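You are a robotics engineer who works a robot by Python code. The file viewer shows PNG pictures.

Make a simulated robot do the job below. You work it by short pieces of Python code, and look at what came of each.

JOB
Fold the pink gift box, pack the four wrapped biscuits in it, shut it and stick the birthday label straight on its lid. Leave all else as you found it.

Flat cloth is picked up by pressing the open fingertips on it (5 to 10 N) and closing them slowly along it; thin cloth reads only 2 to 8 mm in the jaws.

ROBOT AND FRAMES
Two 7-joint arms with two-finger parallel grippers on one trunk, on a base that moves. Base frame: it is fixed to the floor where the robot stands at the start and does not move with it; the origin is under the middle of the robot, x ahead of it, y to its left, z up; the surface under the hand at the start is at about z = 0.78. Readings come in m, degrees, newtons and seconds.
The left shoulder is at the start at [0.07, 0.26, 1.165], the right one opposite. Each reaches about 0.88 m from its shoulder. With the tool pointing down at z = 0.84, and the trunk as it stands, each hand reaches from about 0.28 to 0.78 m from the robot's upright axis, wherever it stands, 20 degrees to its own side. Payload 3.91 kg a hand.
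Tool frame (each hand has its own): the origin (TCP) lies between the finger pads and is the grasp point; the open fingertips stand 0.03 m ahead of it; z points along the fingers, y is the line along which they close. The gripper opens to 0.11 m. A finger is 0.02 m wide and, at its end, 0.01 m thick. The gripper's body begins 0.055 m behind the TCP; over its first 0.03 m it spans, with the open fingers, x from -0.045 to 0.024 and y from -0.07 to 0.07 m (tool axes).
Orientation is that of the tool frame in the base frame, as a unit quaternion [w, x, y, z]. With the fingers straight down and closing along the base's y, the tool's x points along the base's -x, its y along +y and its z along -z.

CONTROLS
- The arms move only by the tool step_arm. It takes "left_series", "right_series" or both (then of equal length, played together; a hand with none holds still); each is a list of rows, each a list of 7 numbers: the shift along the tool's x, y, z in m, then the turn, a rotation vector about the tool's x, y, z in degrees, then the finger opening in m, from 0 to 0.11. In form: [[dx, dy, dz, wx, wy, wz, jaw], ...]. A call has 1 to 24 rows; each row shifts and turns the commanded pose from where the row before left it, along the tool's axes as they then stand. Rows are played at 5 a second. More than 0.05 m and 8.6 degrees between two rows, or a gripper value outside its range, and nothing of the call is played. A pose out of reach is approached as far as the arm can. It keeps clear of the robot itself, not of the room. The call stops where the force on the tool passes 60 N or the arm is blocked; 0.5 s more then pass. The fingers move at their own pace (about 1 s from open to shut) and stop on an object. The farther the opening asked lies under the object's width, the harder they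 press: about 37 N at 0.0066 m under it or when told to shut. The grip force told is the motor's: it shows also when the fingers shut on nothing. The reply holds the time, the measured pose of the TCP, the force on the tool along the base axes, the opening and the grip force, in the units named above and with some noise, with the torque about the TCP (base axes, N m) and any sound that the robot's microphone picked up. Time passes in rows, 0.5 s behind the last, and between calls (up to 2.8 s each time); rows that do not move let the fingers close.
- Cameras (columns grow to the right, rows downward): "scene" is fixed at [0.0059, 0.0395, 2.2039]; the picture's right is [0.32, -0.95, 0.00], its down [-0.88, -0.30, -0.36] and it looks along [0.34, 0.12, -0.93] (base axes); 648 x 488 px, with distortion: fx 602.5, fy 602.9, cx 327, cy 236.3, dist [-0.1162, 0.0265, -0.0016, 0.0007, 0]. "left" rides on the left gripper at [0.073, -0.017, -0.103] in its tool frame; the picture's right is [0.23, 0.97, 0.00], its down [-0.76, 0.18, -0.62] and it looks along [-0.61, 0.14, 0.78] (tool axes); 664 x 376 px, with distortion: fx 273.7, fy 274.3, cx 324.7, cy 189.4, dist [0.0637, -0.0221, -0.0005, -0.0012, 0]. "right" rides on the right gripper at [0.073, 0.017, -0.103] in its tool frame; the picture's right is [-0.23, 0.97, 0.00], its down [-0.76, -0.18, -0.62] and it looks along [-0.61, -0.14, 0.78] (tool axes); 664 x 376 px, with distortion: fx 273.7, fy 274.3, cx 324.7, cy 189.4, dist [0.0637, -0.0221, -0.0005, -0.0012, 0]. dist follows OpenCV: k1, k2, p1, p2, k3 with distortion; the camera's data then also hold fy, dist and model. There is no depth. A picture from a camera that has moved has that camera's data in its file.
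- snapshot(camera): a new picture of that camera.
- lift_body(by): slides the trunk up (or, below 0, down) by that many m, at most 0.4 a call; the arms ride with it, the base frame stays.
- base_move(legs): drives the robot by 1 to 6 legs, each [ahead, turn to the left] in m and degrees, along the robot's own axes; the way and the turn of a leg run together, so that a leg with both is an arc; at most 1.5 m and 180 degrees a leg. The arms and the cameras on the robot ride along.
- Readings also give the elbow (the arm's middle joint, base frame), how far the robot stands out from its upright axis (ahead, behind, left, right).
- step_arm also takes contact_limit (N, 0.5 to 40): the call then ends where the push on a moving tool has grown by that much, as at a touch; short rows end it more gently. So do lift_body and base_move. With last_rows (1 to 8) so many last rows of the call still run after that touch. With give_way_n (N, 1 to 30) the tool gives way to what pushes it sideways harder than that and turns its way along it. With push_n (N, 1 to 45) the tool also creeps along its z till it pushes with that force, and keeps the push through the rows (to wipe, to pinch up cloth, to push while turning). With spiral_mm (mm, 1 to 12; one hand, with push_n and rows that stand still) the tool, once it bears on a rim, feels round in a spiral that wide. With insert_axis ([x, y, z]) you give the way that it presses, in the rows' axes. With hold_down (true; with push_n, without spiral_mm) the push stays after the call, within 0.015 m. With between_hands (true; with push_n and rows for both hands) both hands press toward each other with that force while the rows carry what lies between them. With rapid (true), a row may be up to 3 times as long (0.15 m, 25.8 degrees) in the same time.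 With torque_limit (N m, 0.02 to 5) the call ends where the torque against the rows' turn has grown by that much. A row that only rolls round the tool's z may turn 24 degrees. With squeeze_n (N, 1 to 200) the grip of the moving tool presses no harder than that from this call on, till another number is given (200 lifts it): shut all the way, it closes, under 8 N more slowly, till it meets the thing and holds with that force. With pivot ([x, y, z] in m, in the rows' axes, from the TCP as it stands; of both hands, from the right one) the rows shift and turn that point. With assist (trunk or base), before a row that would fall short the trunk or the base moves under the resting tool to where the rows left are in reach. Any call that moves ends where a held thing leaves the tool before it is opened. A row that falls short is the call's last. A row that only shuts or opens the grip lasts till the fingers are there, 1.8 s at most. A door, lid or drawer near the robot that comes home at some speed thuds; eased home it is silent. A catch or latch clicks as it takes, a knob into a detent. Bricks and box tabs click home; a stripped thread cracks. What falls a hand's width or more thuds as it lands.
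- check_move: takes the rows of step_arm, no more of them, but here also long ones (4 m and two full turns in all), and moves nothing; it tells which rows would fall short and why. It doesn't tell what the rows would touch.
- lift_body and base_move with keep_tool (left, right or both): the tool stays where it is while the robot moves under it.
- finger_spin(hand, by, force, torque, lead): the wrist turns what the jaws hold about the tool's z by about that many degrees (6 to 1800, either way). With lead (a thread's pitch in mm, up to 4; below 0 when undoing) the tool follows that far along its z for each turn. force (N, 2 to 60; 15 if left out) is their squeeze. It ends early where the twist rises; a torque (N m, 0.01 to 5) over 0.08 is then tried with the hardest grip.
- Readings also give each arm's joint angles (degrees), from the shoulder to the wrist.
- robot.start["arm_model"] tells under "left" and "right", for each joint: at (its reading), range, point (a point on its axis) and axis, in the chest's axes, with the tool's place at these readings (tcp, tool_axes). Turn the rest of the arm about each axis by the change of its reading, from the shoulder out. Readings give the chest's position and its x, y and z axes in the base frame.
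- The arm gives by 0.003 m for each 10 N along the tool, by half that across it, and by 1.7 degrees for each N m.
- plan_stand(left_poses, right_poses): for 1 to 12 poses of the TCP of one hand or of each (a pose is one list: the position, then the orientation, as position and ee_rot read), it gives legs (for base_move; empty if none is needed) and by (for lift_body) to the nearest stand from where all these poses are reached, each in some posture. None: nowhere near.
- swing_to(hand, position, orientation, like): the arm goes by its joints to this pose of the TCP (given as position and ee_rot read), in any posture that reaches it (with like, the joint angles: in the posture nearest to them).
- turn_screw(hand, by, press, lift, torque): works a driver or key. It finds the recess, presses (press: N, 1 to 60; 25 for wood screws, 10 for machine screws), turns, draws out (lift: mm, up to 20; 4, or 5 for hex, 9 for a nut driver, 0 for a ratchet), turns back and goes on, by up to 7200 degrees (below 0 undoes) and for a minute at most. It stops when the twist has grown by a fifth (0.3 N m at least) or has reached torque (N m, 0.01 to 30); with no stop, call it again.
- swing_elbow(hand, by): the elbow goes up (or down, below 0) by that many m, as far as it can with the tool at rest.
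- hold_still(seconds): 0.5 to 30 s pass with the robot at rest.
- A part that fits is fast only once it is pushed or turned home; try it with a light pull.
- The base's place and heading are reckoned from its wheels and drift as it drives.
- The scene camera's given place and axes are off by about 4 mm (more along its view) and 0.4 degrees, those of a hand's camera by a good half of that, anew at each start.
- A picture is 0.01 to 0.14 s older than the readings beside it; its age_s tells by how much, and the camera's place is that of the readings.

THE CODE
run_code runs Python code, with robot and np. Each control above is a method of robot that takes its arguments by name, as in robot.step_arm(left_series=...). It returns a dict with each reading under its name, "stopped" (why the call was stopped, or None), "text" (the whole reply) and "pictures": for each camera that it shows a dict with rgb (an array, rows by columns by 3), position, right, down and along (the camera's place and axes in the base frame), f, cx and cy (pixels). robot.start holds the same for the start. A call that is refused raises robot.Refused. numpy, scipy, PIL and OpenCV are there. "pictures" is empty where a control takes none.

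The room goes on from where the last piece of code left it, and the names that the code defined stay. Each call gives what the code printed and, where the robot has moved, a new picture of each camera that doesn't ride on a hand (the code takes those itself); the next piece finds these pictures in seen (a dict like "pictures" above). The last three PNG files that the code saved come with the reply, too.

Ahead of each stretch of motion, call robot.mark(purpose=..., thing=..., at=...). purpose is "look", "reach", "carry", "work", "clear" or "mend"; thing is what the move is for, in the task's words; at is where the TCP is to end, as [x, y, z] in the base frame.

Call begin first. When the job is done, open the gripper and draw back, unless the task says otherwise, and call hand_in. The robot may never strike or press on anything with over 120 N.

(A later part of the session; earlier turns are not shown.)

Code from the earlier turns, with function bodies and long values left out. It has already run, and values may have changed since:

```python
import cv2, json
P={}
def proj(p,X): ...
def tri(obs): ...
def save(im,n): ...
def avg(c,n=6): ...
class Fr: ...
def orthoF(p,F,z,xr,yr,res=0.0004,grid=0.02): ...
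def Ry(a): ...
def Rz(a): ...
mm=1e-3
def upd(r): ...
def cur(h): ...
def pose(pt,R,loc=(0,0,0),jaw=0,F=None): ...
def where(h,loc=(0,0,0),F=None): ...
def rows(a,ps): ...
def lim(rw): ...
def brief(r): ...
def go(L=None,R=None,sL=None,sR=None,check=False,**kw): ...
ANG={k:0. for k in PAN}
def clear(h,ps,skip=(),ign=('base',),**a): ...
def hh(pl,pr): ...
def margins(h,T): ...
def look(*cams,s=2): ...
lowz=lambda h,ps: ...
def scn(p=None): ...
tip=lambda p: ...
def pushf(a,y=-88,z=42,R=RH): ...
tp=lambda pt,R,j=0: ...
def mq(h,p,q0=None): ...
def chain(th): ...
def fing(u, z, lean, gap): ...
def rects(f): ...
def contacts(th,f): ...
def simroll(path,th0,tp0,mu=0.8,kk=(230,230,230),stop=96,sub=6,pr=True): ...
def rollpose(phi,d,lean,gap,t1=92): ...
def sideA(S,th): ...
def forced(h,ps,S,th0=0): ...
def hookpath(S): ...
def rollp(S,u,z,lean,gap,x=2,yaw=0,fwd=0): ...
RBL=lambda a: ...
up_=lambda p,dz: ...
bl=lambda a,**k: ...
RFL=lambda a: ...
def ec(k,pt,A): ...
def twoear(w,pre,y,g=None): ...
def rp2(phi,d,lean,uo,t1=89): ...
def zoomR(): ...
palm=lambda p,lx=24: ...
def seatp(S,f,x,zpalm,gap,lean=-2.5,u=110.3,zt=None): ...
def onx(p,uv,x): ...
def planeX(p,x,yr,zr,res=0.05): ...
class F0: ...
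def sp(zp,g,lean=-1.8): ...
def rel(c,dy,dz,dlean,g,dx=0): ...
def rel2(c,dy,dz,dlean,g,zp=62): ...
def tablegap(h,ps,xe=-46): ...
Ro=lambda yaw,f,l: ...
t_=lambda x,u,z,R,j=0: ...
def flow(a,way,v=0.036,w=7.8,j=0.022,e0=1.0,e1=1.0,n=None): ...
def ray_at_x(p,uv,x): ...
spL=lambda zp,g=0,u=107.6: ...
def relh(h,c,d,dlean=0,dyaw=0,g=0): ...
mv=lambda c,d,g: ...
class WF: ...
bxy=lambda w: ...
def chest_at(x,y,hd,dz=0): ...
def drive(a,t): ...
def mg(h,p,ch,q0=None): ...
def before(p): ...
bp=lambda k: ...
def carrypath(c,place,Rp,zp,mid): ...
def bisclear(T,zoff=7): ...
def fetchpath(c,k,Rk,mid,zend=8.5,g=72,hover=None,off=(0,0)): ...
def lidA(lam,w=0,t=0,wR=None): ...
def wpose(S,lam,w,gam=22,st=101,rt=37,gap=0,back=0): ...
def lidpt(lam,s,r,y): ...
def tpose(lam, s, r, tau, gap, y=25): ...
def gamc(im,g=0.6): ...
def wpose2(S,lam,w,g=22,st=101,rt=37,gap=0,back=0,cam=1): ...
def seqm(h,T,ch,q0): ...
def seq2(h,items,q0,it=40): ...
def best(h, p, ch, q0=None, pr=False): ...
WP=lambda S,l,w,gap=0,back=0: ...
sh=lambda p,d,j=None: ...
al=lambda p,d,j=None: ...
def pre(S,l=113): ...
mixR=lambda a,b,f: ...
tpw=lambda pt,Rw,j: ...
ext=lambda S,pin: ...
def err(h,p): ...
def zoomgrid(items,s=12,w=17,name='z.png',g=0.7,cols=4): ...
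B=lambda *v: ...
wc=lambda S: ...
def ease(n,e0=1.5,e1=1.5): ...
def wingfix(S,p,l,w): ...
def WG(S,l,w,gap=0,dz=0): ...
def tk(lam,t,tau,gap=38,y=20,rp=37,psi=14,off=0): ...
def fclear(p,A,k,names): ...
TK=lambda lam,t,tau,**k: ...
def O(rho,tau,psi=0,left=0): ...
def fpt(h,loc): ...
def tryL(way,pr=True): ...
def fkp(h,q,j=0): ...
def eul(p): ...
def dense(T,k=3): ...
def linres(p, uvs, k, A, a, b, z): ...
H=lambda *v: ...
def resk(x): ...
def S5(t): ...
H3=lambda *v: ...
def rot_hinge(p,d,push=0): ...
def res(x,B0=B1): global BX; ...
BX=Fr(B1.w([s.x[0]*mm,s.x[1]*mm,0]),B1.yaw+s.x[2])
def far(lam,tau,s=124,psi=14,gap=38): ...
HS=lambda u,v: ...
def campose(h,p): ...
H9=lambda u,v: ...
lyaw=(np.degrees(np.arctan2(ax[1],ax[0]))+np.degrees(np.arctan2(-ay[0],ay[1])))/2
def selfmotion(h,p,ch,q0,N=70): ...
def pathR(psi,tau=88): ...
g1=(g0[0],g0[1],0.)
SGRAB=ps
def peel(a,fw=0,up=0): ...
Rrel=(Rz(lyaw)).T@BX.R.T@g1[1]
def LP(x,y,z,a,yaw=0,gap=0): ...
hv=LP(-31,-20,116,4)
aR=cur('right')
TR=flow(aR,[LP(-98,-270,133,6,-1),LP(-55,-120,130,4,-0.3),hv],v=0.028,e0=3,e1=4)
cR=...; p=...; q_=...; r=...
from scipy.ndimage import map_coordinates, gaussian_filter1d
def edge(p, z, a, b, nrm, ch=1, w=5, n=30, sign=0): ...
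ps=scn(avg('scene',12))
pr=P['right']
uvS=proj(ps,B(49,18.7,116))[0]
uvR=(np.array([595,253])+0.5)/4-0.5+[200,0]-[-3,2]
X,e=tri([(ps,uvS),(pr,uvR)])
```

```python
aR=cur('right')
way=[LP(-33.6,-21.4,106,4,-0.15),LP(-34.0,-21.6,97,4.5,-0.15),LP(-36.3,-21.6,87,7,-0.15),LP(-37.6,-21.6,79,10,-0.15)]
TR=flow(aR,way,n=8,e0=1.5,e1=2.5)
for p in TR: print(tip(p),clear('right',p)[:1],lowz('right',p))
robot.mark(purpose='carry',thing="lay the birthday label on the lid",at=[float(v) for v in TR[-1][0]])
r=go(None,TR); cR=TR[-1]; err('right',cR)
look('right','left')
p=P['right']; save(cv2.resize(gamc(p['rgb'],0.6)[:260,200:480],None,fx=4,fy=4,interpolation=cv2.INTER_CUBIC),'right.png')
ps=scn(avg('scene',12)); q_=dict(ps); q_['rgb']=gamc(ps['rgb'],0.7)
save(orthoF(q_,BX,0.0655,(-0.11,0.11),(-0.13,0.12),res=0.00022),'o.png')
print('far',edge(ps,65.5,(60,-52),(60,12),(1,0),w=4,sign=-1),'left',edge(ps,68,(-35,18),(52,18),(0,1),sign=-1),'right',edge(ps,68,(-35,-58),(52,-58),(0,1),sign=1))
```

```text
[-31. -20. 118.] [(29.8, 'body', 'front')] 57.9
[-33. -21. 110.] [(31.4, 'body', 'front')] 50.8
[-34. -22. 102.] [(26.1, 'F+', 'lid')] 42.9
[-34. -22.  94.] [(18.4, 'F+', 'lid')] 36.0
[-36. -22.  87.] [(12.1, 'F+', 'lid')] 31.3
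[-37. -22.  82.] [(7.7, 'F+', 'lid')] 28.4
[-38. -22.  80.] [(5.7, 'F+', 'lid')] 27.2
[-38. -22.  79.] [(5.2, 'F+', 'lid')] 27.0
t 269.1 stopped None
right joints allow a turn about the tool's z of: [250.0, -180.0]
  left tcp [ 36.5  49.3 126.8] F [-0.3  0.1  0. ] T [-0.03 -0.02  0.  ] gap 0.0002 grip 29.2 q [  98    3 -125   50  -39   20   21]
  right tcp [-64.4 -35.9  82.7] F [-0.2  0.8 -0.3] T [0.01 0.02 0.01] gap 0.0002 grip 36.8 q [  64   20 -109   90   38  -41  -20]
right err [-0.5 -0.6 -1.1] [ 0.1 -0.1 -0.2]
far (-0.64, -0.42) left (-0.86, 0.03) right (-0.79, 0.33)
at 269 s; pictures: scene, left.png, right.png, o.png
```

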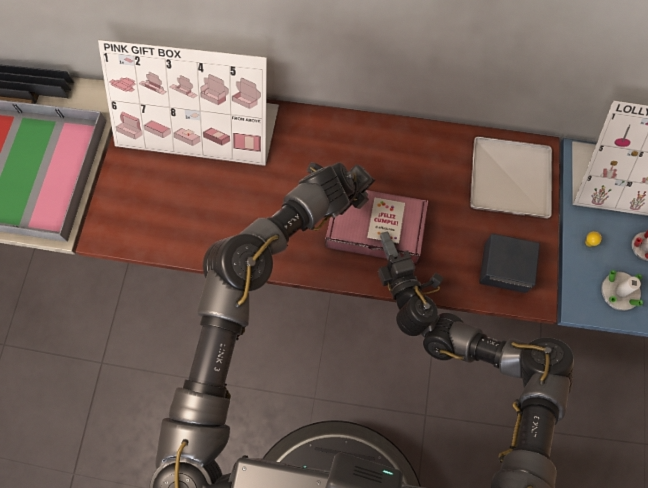

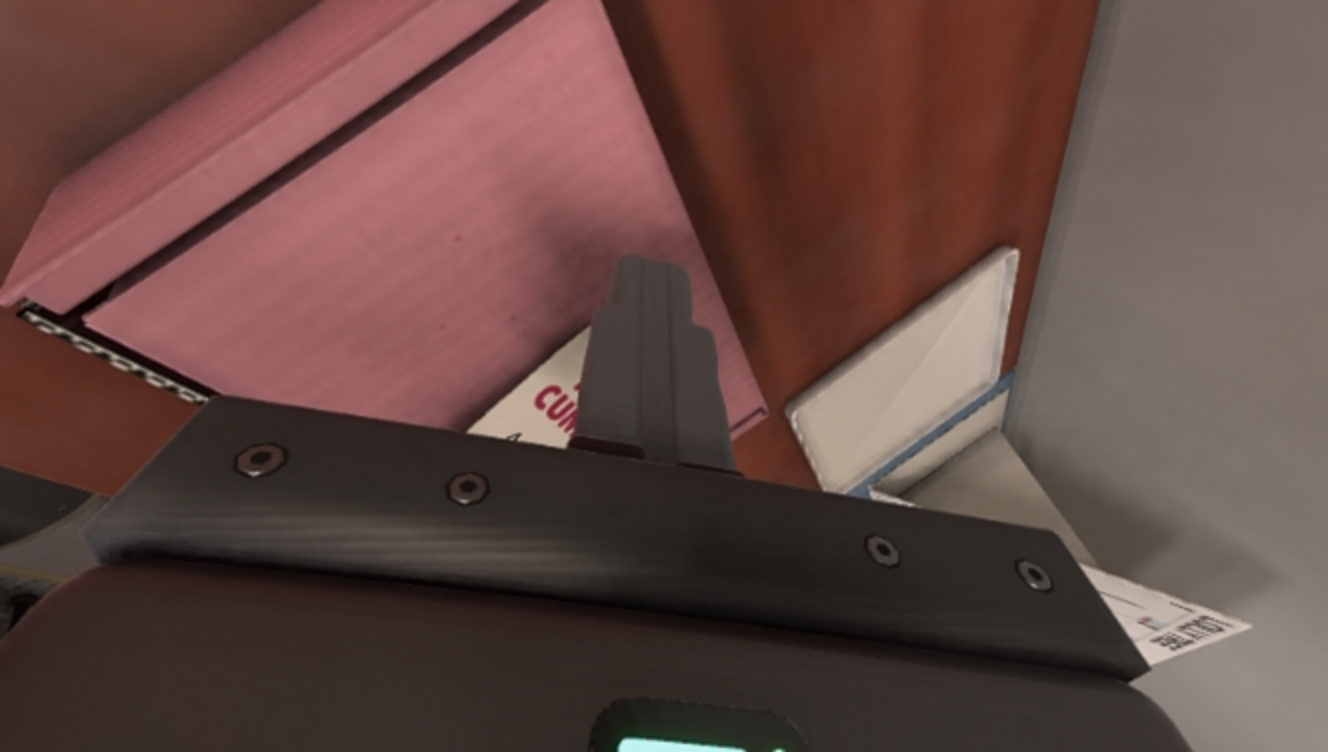

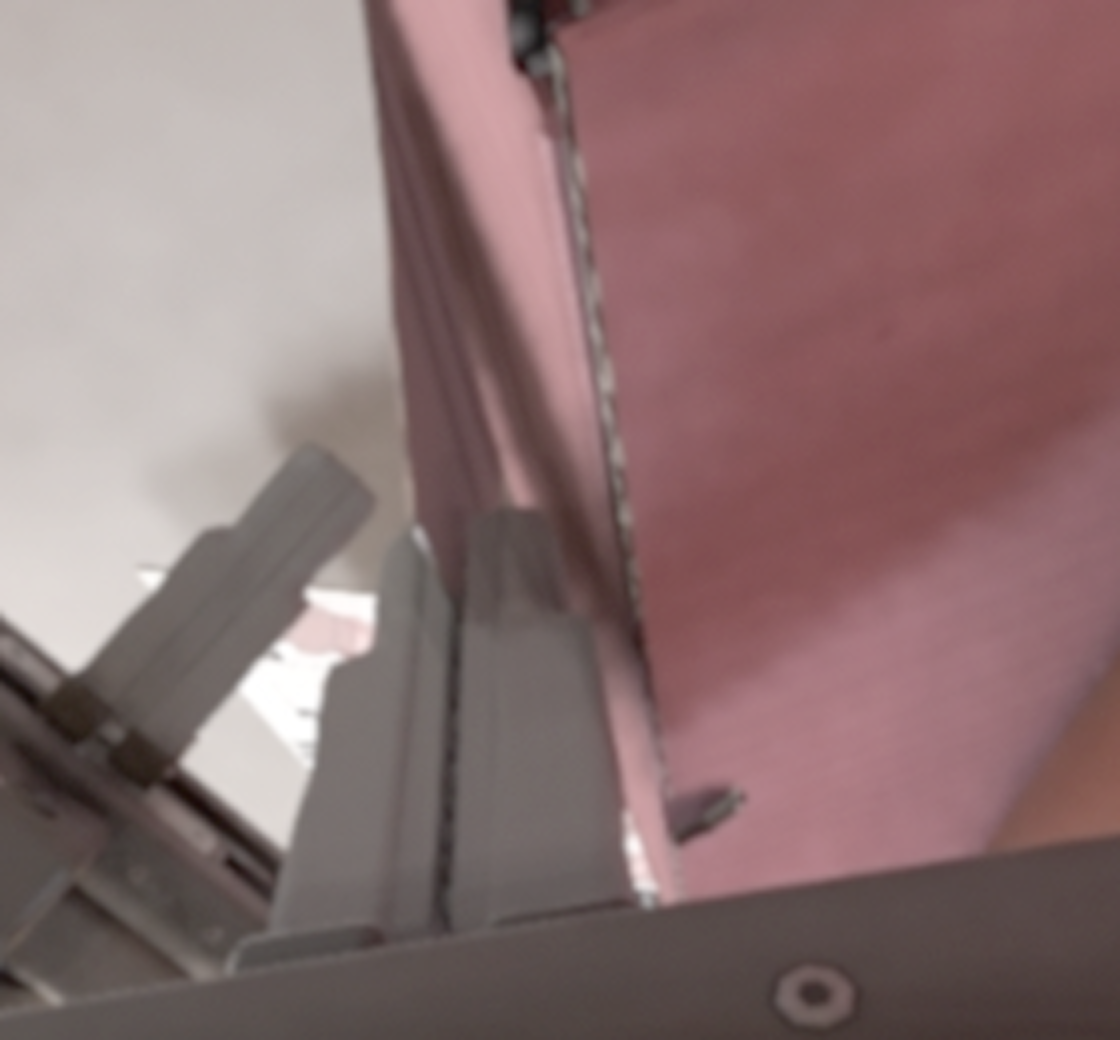

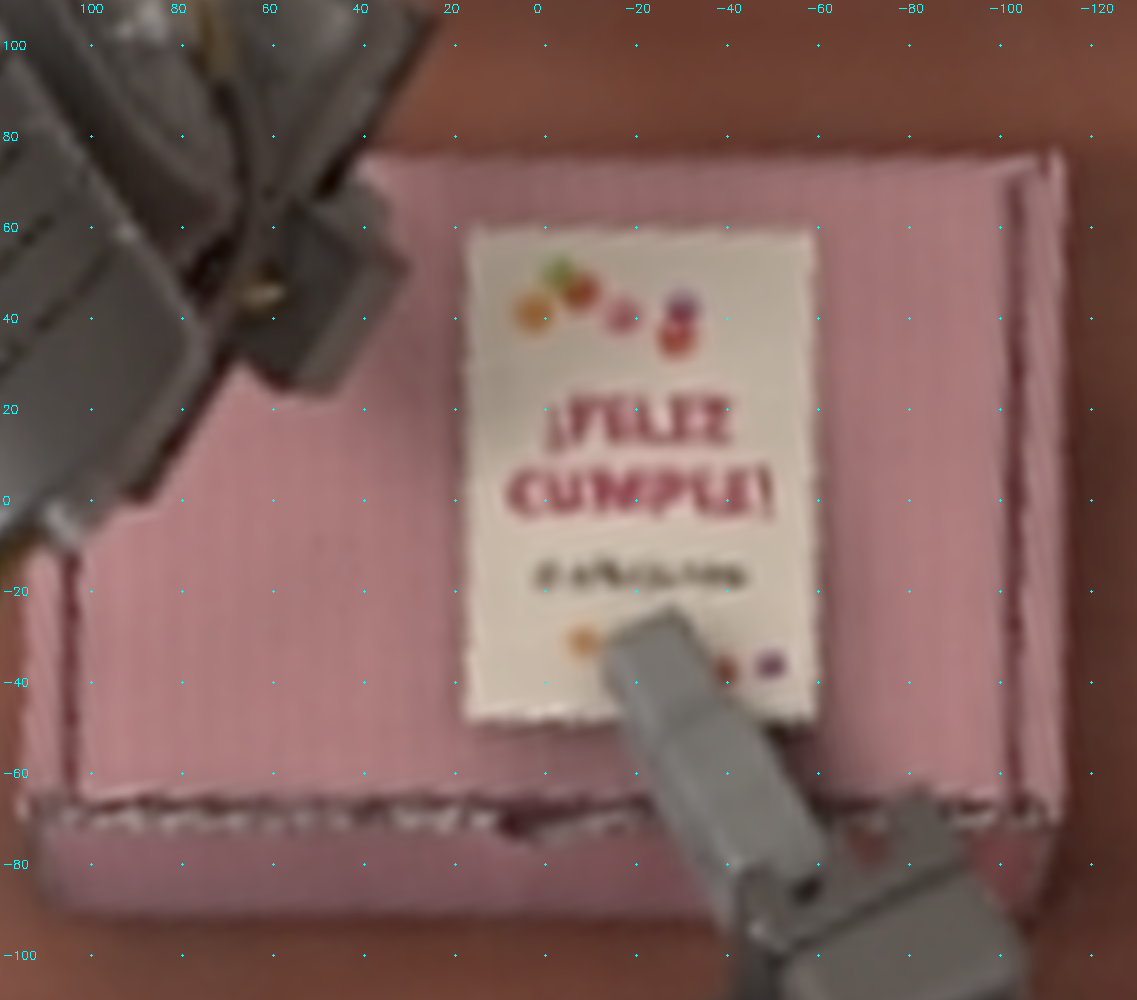

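```python
aL=cur('left'); RP=O(-90,28,-44)
LOC=[0,-8.5,30]
DP=lambda x,y,z: pose((x,y,z),RP,LOC,0)
TL=flow((aL[0],aL[1],0.),[DP(49,-2,86),DP(50.5,-20,74),DP(50.5,-21,68.8)],v=0.024,e0=1.5,e1=2.0)
print([tip(p).tolist() for p in TL],min(hh(p,cur('right'))[0] for p in TL),margins('left',TL))
r=go(TL+[DP(50.5,-21,60)],None,check=True)
if 'every row' in r['text']:
    robot.mark(purpose='work',thing="press the birthday label's far end onto the lid",at=[float(v) for v in DP(50.5,-21,65)[0]])
    r=go(TL,None); print(where('left',LOC))
    dn=(TL[-1][1].T@np.array([0,0,-1.])).tolist()
    r=upd(robot.step_arm(left_series=[[0,0,0,0,0,0,0]]*5,push_n=9,hold_down=True,insert_axis=dn)); brief(r); print(where('left',LOC))
    look('right','left')
    p=P['right']; save(cv2.resize(gamc(p['rgb'],0.6)[:260,200:480],None,fx=4,fy=4,interpolation=cv2.INTER_CUBIC),'right.png')
```

```text
[[49.0, 32.0, 100.0], [52.0, 11.0, 96.0], [55.0, -11.0, 89.0], [56.0, -25.0, 78.0], [56.0, -26.0, 73.0]] 37.3 ([25, 20, 16, 12, 12], array([  90.,  -11., -128.,   26.,  -38.,   30.,   16.]))
left_series 6 (np.float64(0.0225), np.float64(1.89))
every row is in reach
t 271.1 stopped None
left joints allow a turn about the tool's z of: [210.0, -160.0]
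  left tcp [ 44.2 -18.2  99.3] F [-0.3 -0.3  0.6] T [ 0.01  0.01 -0.04] gap 0.0002 grip 28.8 q [  91  -10 -130   28  -36   30   19]
  right tcp [-64.1 -36.2  82.3] F [ 0.  -0.5 -0.4] T [-0.02  0.   -0.01] gap 0.0002 grip 37.1 q [  64   20 -109   90   38  -41  -20]
[ 49.  -22.9  68.8]
t 272.3 stopped None
left joints allow a turn about the tool's z of: [210.0, -160.0]
  left tcp [ 45.6 -16.5  95.4] F [-0.9  0.6  9. ] T [-0.03  0.06  0.  ] gap 0.0002 grip 29.1 q [  90  -10 -130   28  -36   30   18]
  right tcp [-64.  -36.2  82.6] F [ 2.3 -0.2  0. ] T [ 0.03  0.03 -0.02] gap 0.0002 grip 36.9 q [  64   20 -109   90   38  -41  -20]
[ 50.5 -21.3  65. ]
at 272 s; pictures: scene, left.png, right.png
```

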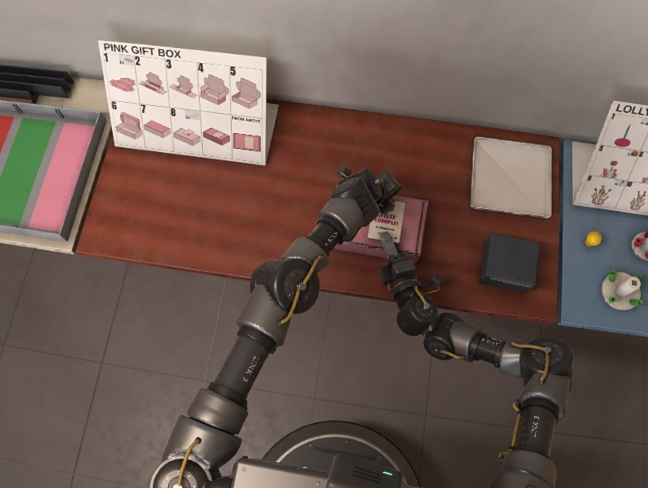

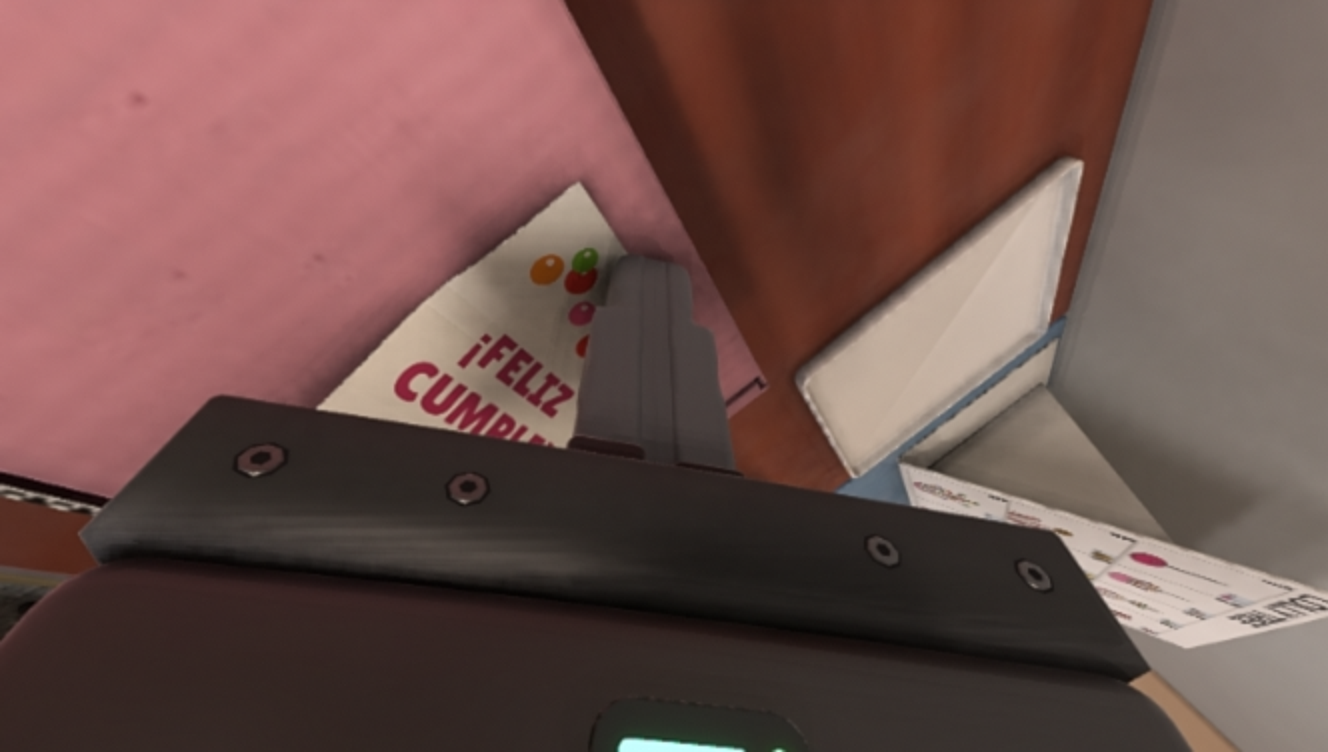

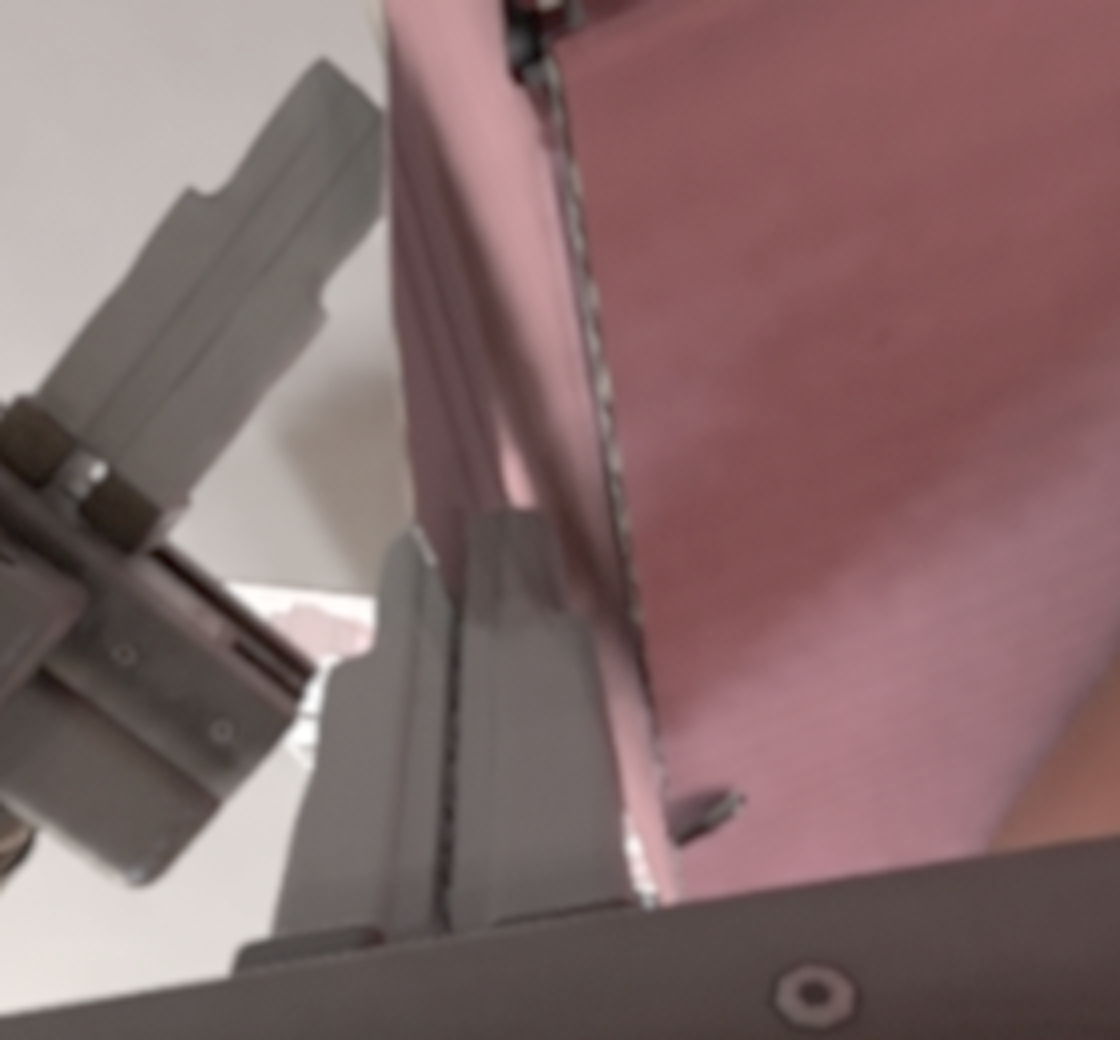

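```python
a1=sh(cR,(0,0,1.6),0); a2=(a1[0],a1[1],0.008)
TR=[a1,a2,sh(a2,(-8,-2,0)),sh(a2,(-20,-6,-0.3)),sh(a2,(-33,-12,0))]
robot.mark(purpose='clear',thing="let go of the birthday label",at=[float(v) for v in TR[-1][0]])
r=go(None,TR,sR=cR,contact_limit=5)
if not r['stopped']: cR=TR[-1]
err('right',TR[-1]); print(where('left',LOC))
look('right','left')
p=P['right']; save(cv2.resize(gamc(p['rgb'],0.6)[:260,200:480],None,fx=4,fy=4,interpolation=cv2.INTER_CUBIC),'right.png')
ps=scn(avg('scene',12)); q_=dict(ps); q_['rgb']=gamc(ps['rgb'],0.7)
save(orthoF(q_,BX,0.0655,(-0.11,0.11),(-0.13,0.12),res=0.00022),'o.png')
```

```text
t 275.5 stopped None
right joints allow a turn about the tool's z of: [250.0, -170.0]
  left tcp [ 46.4 -17.4  96.4] F [-1.3  1.5  7.3] T [ 0.01 -0.05  0.02] gap 0.0002 grip 28.0 q [  90  -10 -130   27  -36   30   18]
  right tcp [-98.  -47.6  84.2] F [0.5 0.3 0.6] T [-0.02 -0.02  0.  ] gap 0.0086 grip 0.2 q [  62   23 -111   97   45  -43  -27]
right err [-1.  -0.5 -1.2] [ 0.2 -0.1 -0.5]
[ 51.4 -22.   66. ]
at 276 s; pictures: scene, left.png, right.png, o.png
```

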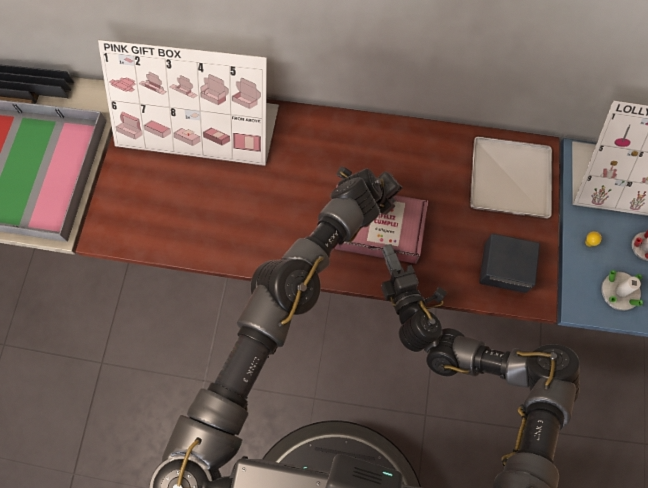

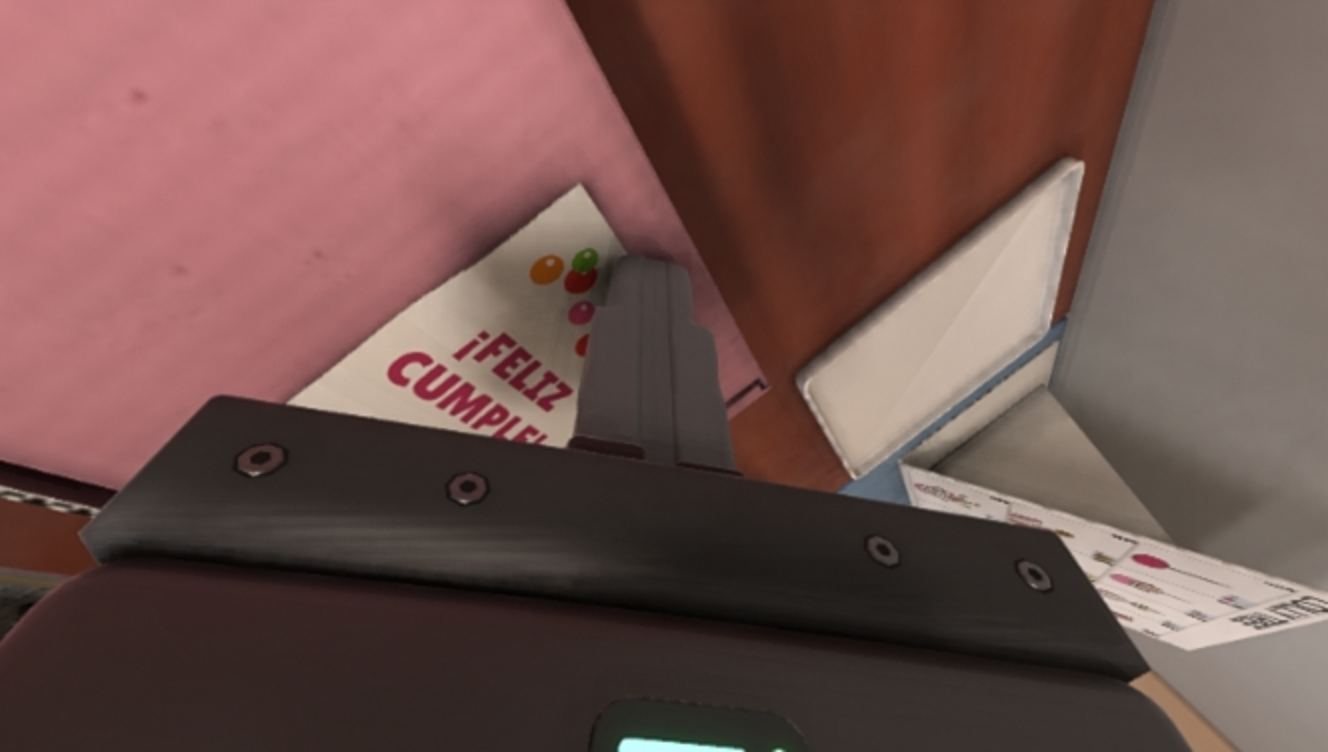

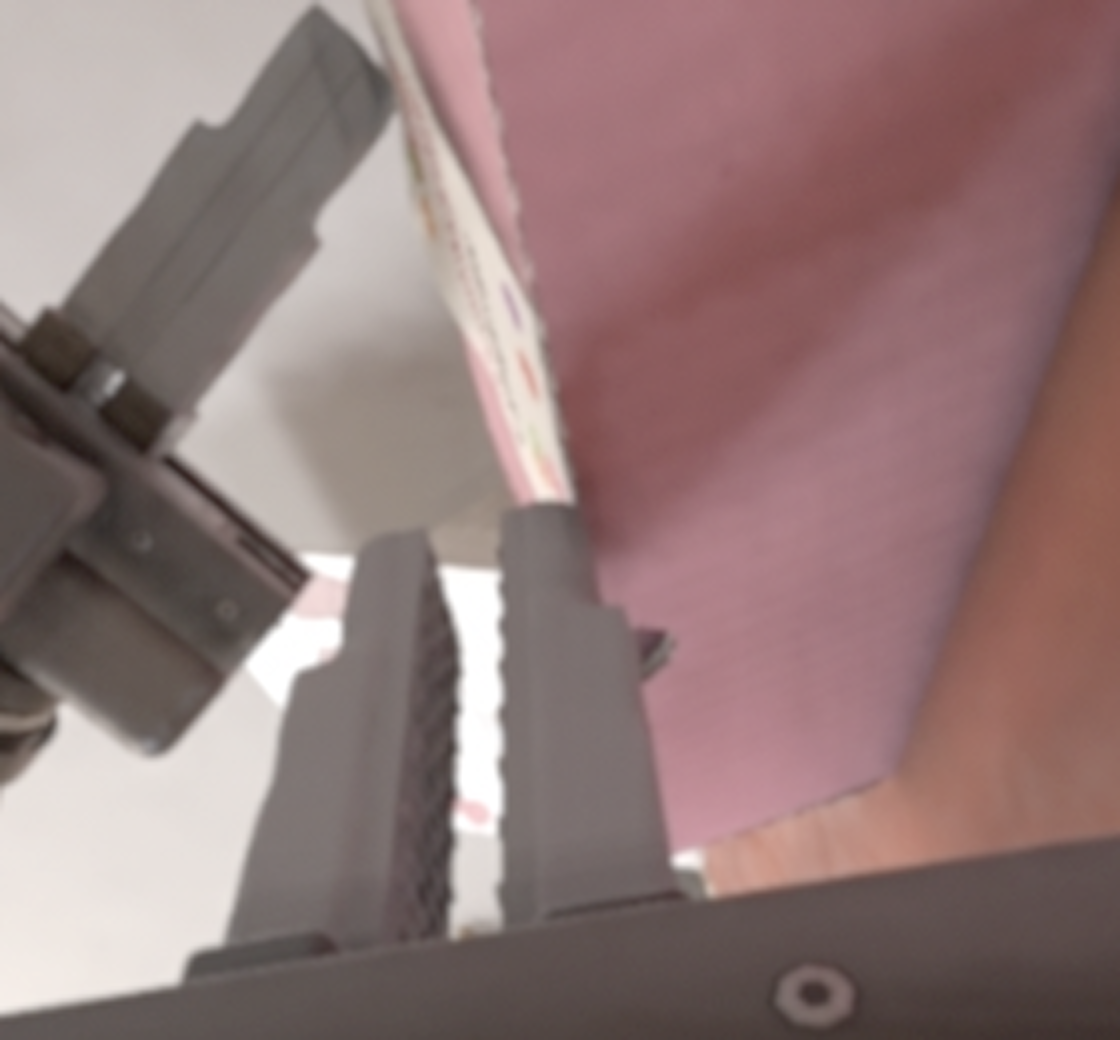

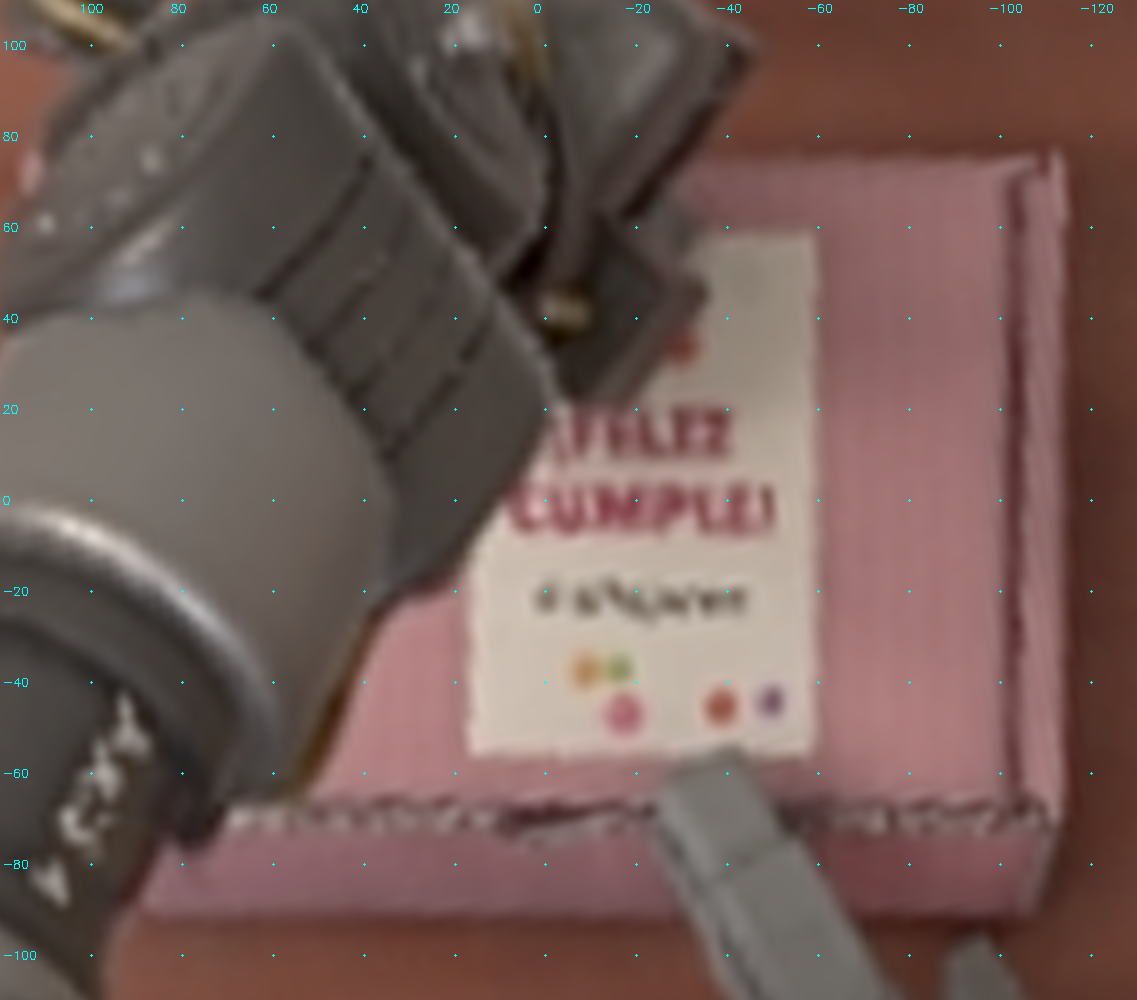

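```python
surf=lambda x:65.3-0.025*(51-x)
aL=cur('left'); sL=sh((aL[0],aL[1],0.),(0,0,-4))
sL=DP(50.8,-21.6,65.5-4)
def dab(xa,xb,depth=4.0,y=-21.3):
    return [DP(xa-1.5,y,surf(xa)+3.5),DP(xb+1,y,surf(xb)+3.5),DP(xb,y,surf(xb)-depth),DP(xb,y,surf(xb)-depth)]
TL=dab(50.8,36); TL=TL+[TL[-1]]*3
endR=LP(-138,-150,125,20,0,80)
TR=flow(cR,[LP(-100,-70,96,13,0,30),endR],n=7,e0=1.5,e1=2.0)
print(min(clear('right',p)[0] for p in TR),min(lowz('right',p) for p in TR),margins('right',TR),lim(rows(cR,TR)))
r=go(TL,TR,sL=sL,sR=cR,check=True)
if 'every row' in r['text']:
    robot.mark(purpose='work',thing="press the birthday label down along its length",at=[float(v) for v in TL[-1][0]])
    r=go(TL,TR,sL=sL,sR=cR); cL,cR=TL[-1],TR[-1]; print(where('left',LOC),r.get('left_mean force'))
    look('right','left')
```

```text
(7.2, 'f+', 'front') 32.1 ([41, 37, 32, 27, 23, 20, 19], array([ 62.,  47., -98., 124.,  22., -48., -19.])) (np.float64(0.0274), np.float64(2.04))
left_series 7 (np.float64(0.0123), np.float64(0.0))
right_series 7 (np.float64(0.0274), np.float64(2.04))
every row is in reach
t 277.3 stopped None
left joints allow a turn about the tool's z of: [210.0, -190.0] | right joints allow a turn about the tool's z of: [190.0, -160.0]
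  left tcp [ 32.  -15.7  94.4] F [ 3.7  0.5 10.6] T [-0.02 -0.2   0.03] gap 0.0002 grip 29.3 q [  92   -6 -125   39  -37   22   19]
  right tcp [-162.1 -163.4  131.5] F [-0.5  0.3 -0.1] T [ 0.02 -0.    0.04] gap 0.0801 grip 0.1 q [  72   45 -114  124   32  -48  -16]
[ 37.2 -20.4  64. ] None
at 277 s; pictures: scene, right.png, left.png
```

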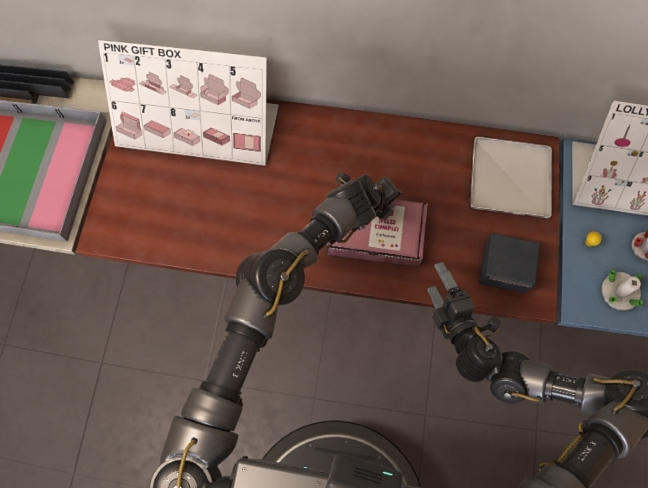

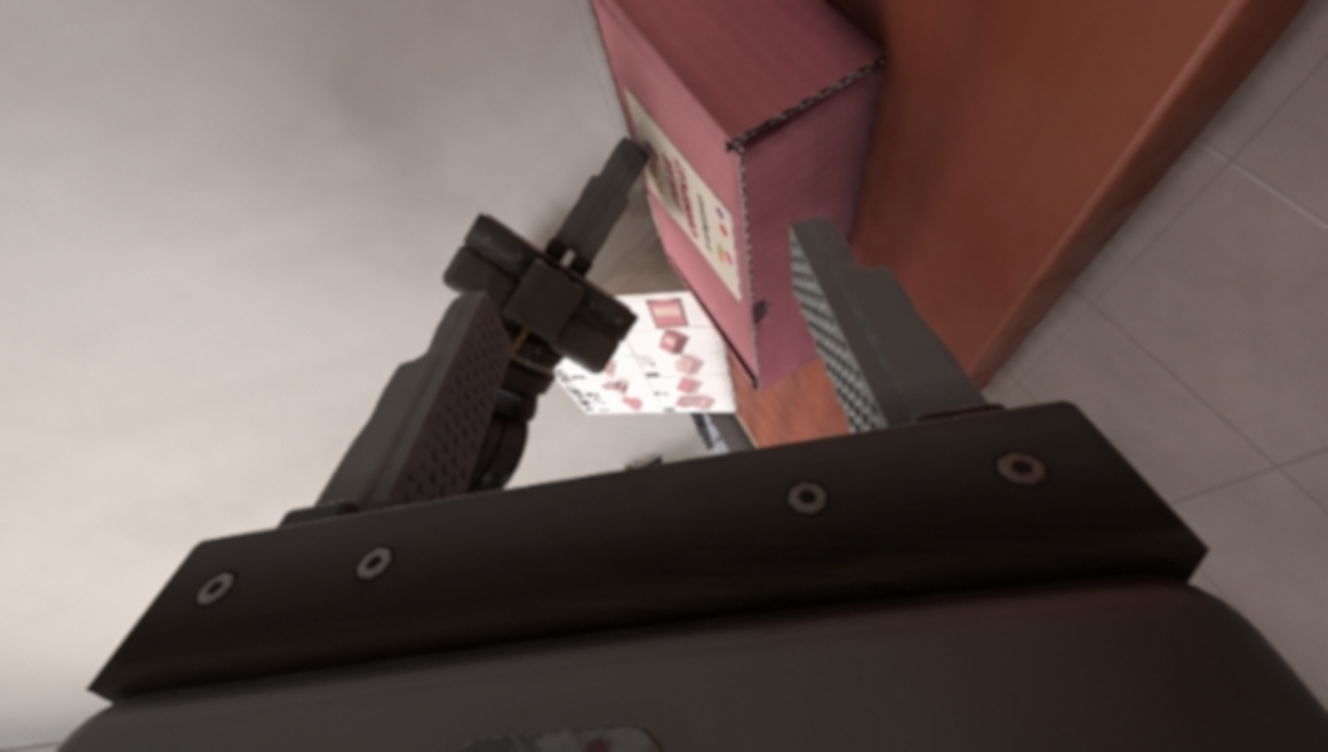

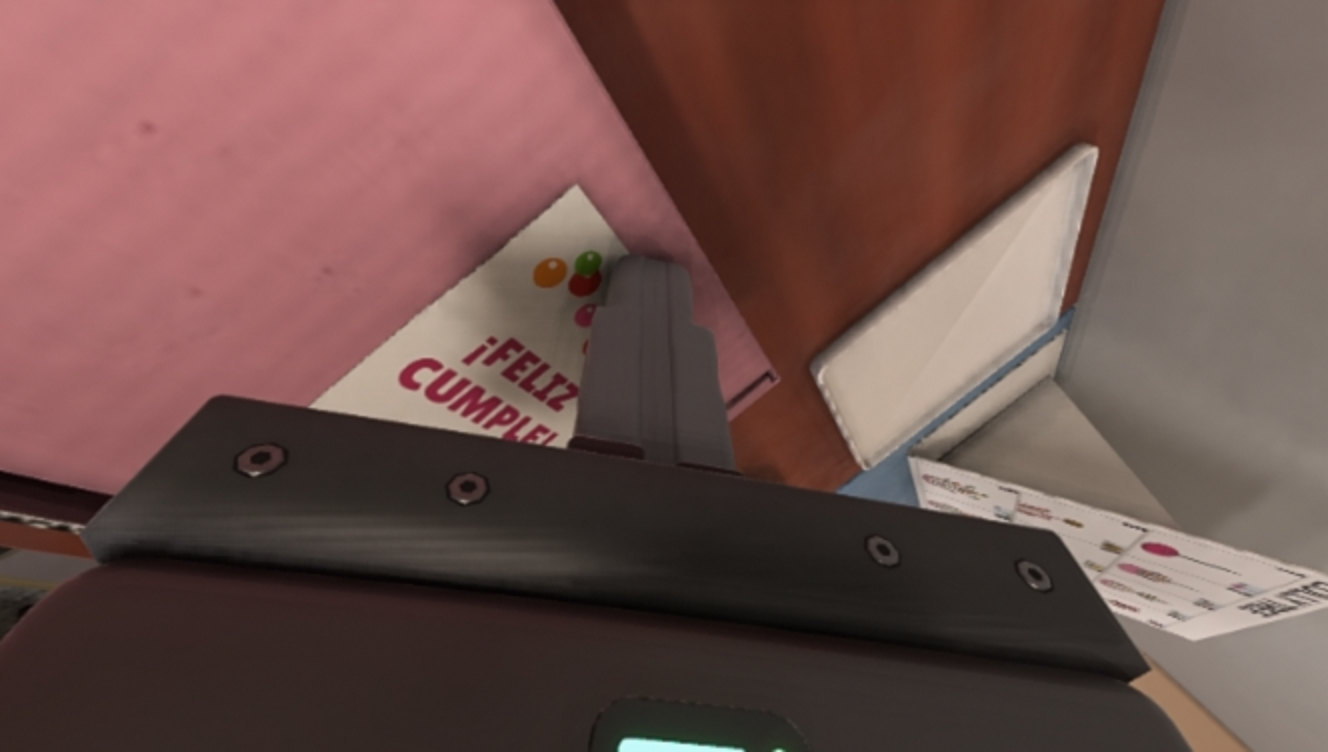

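```python
ps=scn(avg('scene',12))
for z in (0,):
    fb=[edge(ps,0,(-82,y-25),(-82,y+25),(1,0),ch=2,w=9,sign=1) for y in(-75,0,75)]
print('front bottom',fb,'back',edge(ps,65.3,(62,-95),(62,-50),(1,0),w=8,sign=-1),'right',edge(ps,65.5,(-65,-113),(50,-113),(0,1),w=7,sign=1))
c=np.polyfit([-75,0,75],[f[0]-82+67.8 for f in fb],1); dyaw=-np.degrees(c[0])+0.1; dx=c[1]
er=edge(ps,65.5,(-65,-113),(50,-113),(0,1),w=7,sign=1); dy=er[0]+0.47-np.radians(dyaw)*(-7.5-dx)
print(dx,dy,dyaw)
B1=BX; BX=Fr(B1.w([dx*mm,dy*mm,0]),B1.yaw+dyaw)
q_=dict(ps); q_['rgb']=gamc(ps['rgb'],0.7); save(orthoF(q_,BX,0.0655,(-0.11,0.11),(-0.13,0.12),res=0.00022),'o.png')
print(where('left',LOC))
pl=P['left']
for lam in(0,-1.5,-3,-4.5):
    A=dict(ANG,**lidA(lam,90,90,90)); print(lam,linres(pl,H(10,473,100,492),'lid',A,(274.3,-102),(274.3,102),-1.3).round(1),linres(pl,H(10,519,70,529),'front',A,(-131.5,-109),(-131.5,109),0).round(1))
save(cv2.resize(gamc(P['right']['rgb'],0.6)[0:210,280:460],None,fx=5,fy=5,interpolation=cv2.INTER_CUBIC),'right.png')
```

```text
front bottom [(4.75, 3.33), (1.54, 3.07), (-1.95, 1.7)] back (3.06, 2.59) right (-2.92, 1.12)
-12.753333333333334 -2.693817685226033 2.6592114849176784
[ 49.1 -20.   64. ]
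0 [11.2 10.1] [-5.4 -5.1]
-1.5 [3.8 3.4] [-5.4 -5.1]
-3 [-3.5 -3.3] [-5.4 -5.1]
-4.5 [-10.8  -9.9] [-5.4 -5.1]
at 277 s; pictures: o.png, right.png
```

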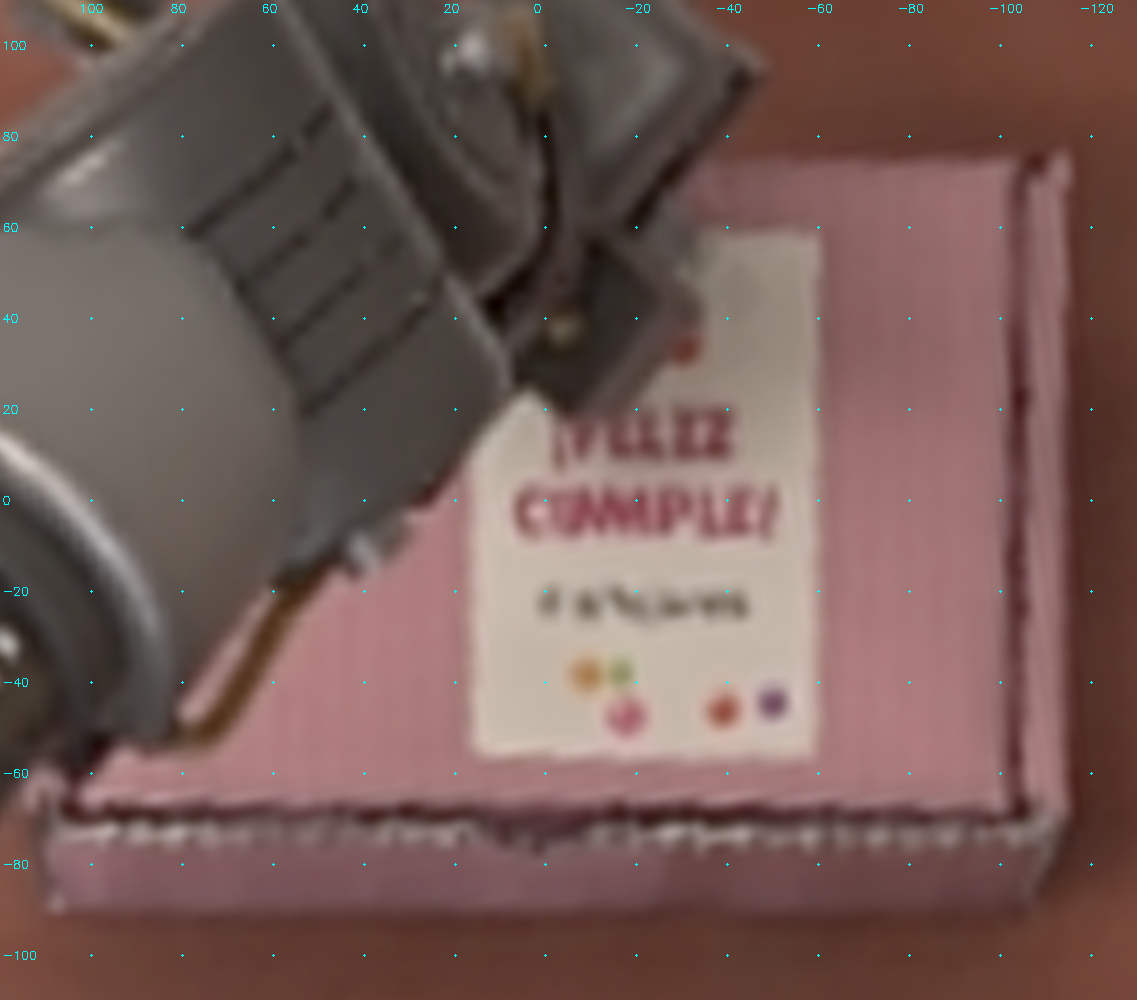

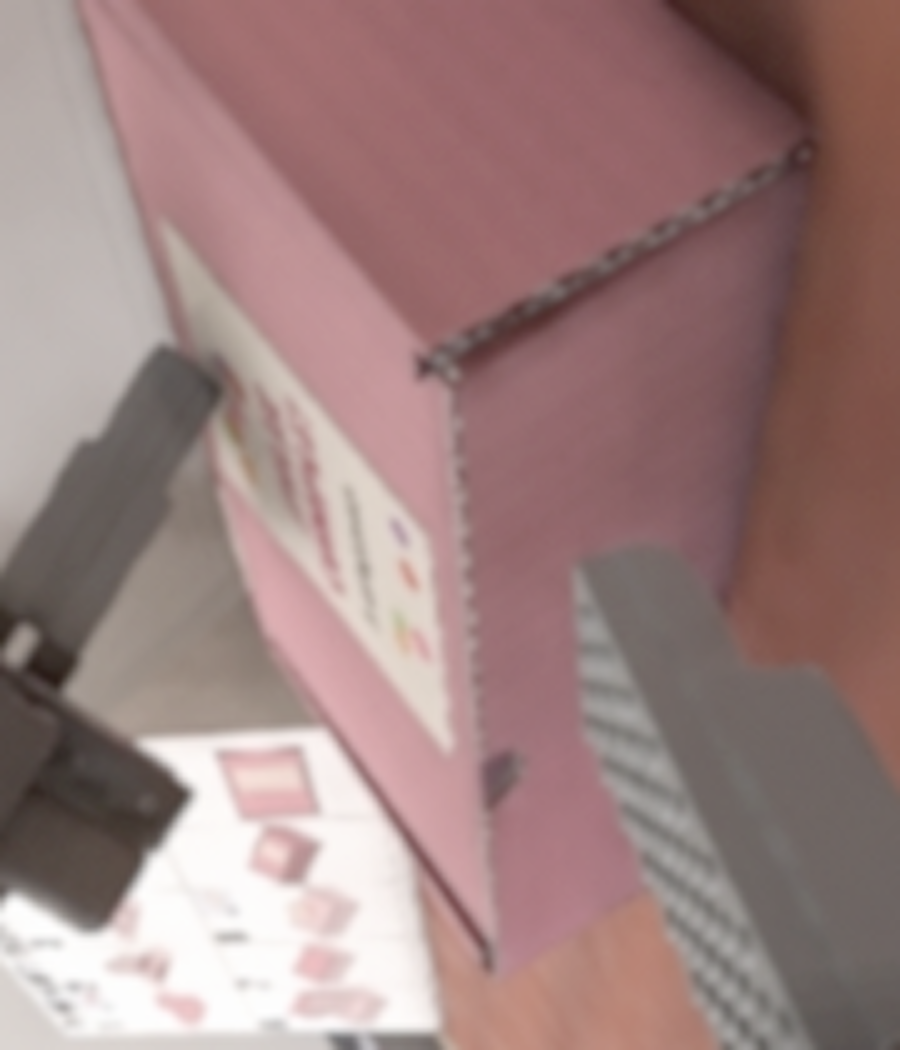

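```python
RP=B1.R@RP; RP=BX.R.T@RP     # same hand orientation in the refitted box frame
surf=lambda x:64.9-0.038*(74-x)
aL=cur('left'); sL=sh((aL[0],aL[1],0.),(-1,0,-7))
TL=[DP(49,-20.3,surf(49)+5),DP(45,-21,surf(45)+9),DP(35,-21.5,surf(35)+7)]
robot.mark(purpose='work',thing="press the birthday label down along its length",at=[float(v) for v in DP(-49,-21.5,surf(-49))[0]])
r=go(TL,None,sL=sL); print(where('left',LOC))
aL=cur('left'); sL=(aL[0],aL[1],0.)
def dab(xa,xb,depth=4.5,y=-21.5):
    return [DP(xa,y,surf(xa)+4.5),DP(xa+(xb-xa)*0.35,y,surf(xa)+7.5),DP(xb,y,surf(xb)+5),DP(xb,y,surf(xb)-depth),DP(xb,y,surf(xb)-depth)]
TL=[DP(35,-21.5,surf(35)-4.5)]*2+dab(35,20)
r=go(TL,None,sL=sL); cL=TL[-1]; print(where('left',LOC))
look('left')
ps=scn(avg('scene',8)); print('front bottom',[edge(ps,0,(-68,y-25),(-68,y+25),(1,0),ch=2,w=7,sign=1) for y in(-75,0)])
```

```text
t 278.3 stopped None
left joints allow a turn about the tool's z of: [210.0, -280.0]
  left tcp [ 31.8 -18.9 102.4] F [0. 0. 0.] T [-0.   -0.01  0.  ] gap 0.0002 grip 29.2 q [  94   -4 -123   44  -40   20   19]
  right tcp [-157.1 -154.3  132.1] F [ 0.  -0.3  0. ] T [ 0.    0.   -0.03] gap 0.0801 grip 0.1 q [  72   45 -114  124   31  -48  -16]
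[ 35.9 -23.5  71.8]
t 280.0 stopped None
left joints allow a turn about the tool's z of: [210.0, -270.0]
  left tcp [ 13.5 -16.6  94. ] F [-1.1 -1.2  8.3] T [-0.03 -0.01 -0.02] gap 0.0002 grip 29.0 q [  94    0 -120   54  -39   13   22]
  right tcp [-157.  -154.9  132.9] F [ 0.3  0.1 -0.9] T [-0.01 -0.02 -0.02] gap 0.0801 grip 0.0 q [  72   45 -114  124   32  -48  -16]
[ 18.2 -21.6  63.6]
front bottom [(-0.14, 1.1), (0.03, 0.75)]
at 280 s; pictures: scene, left.png
```

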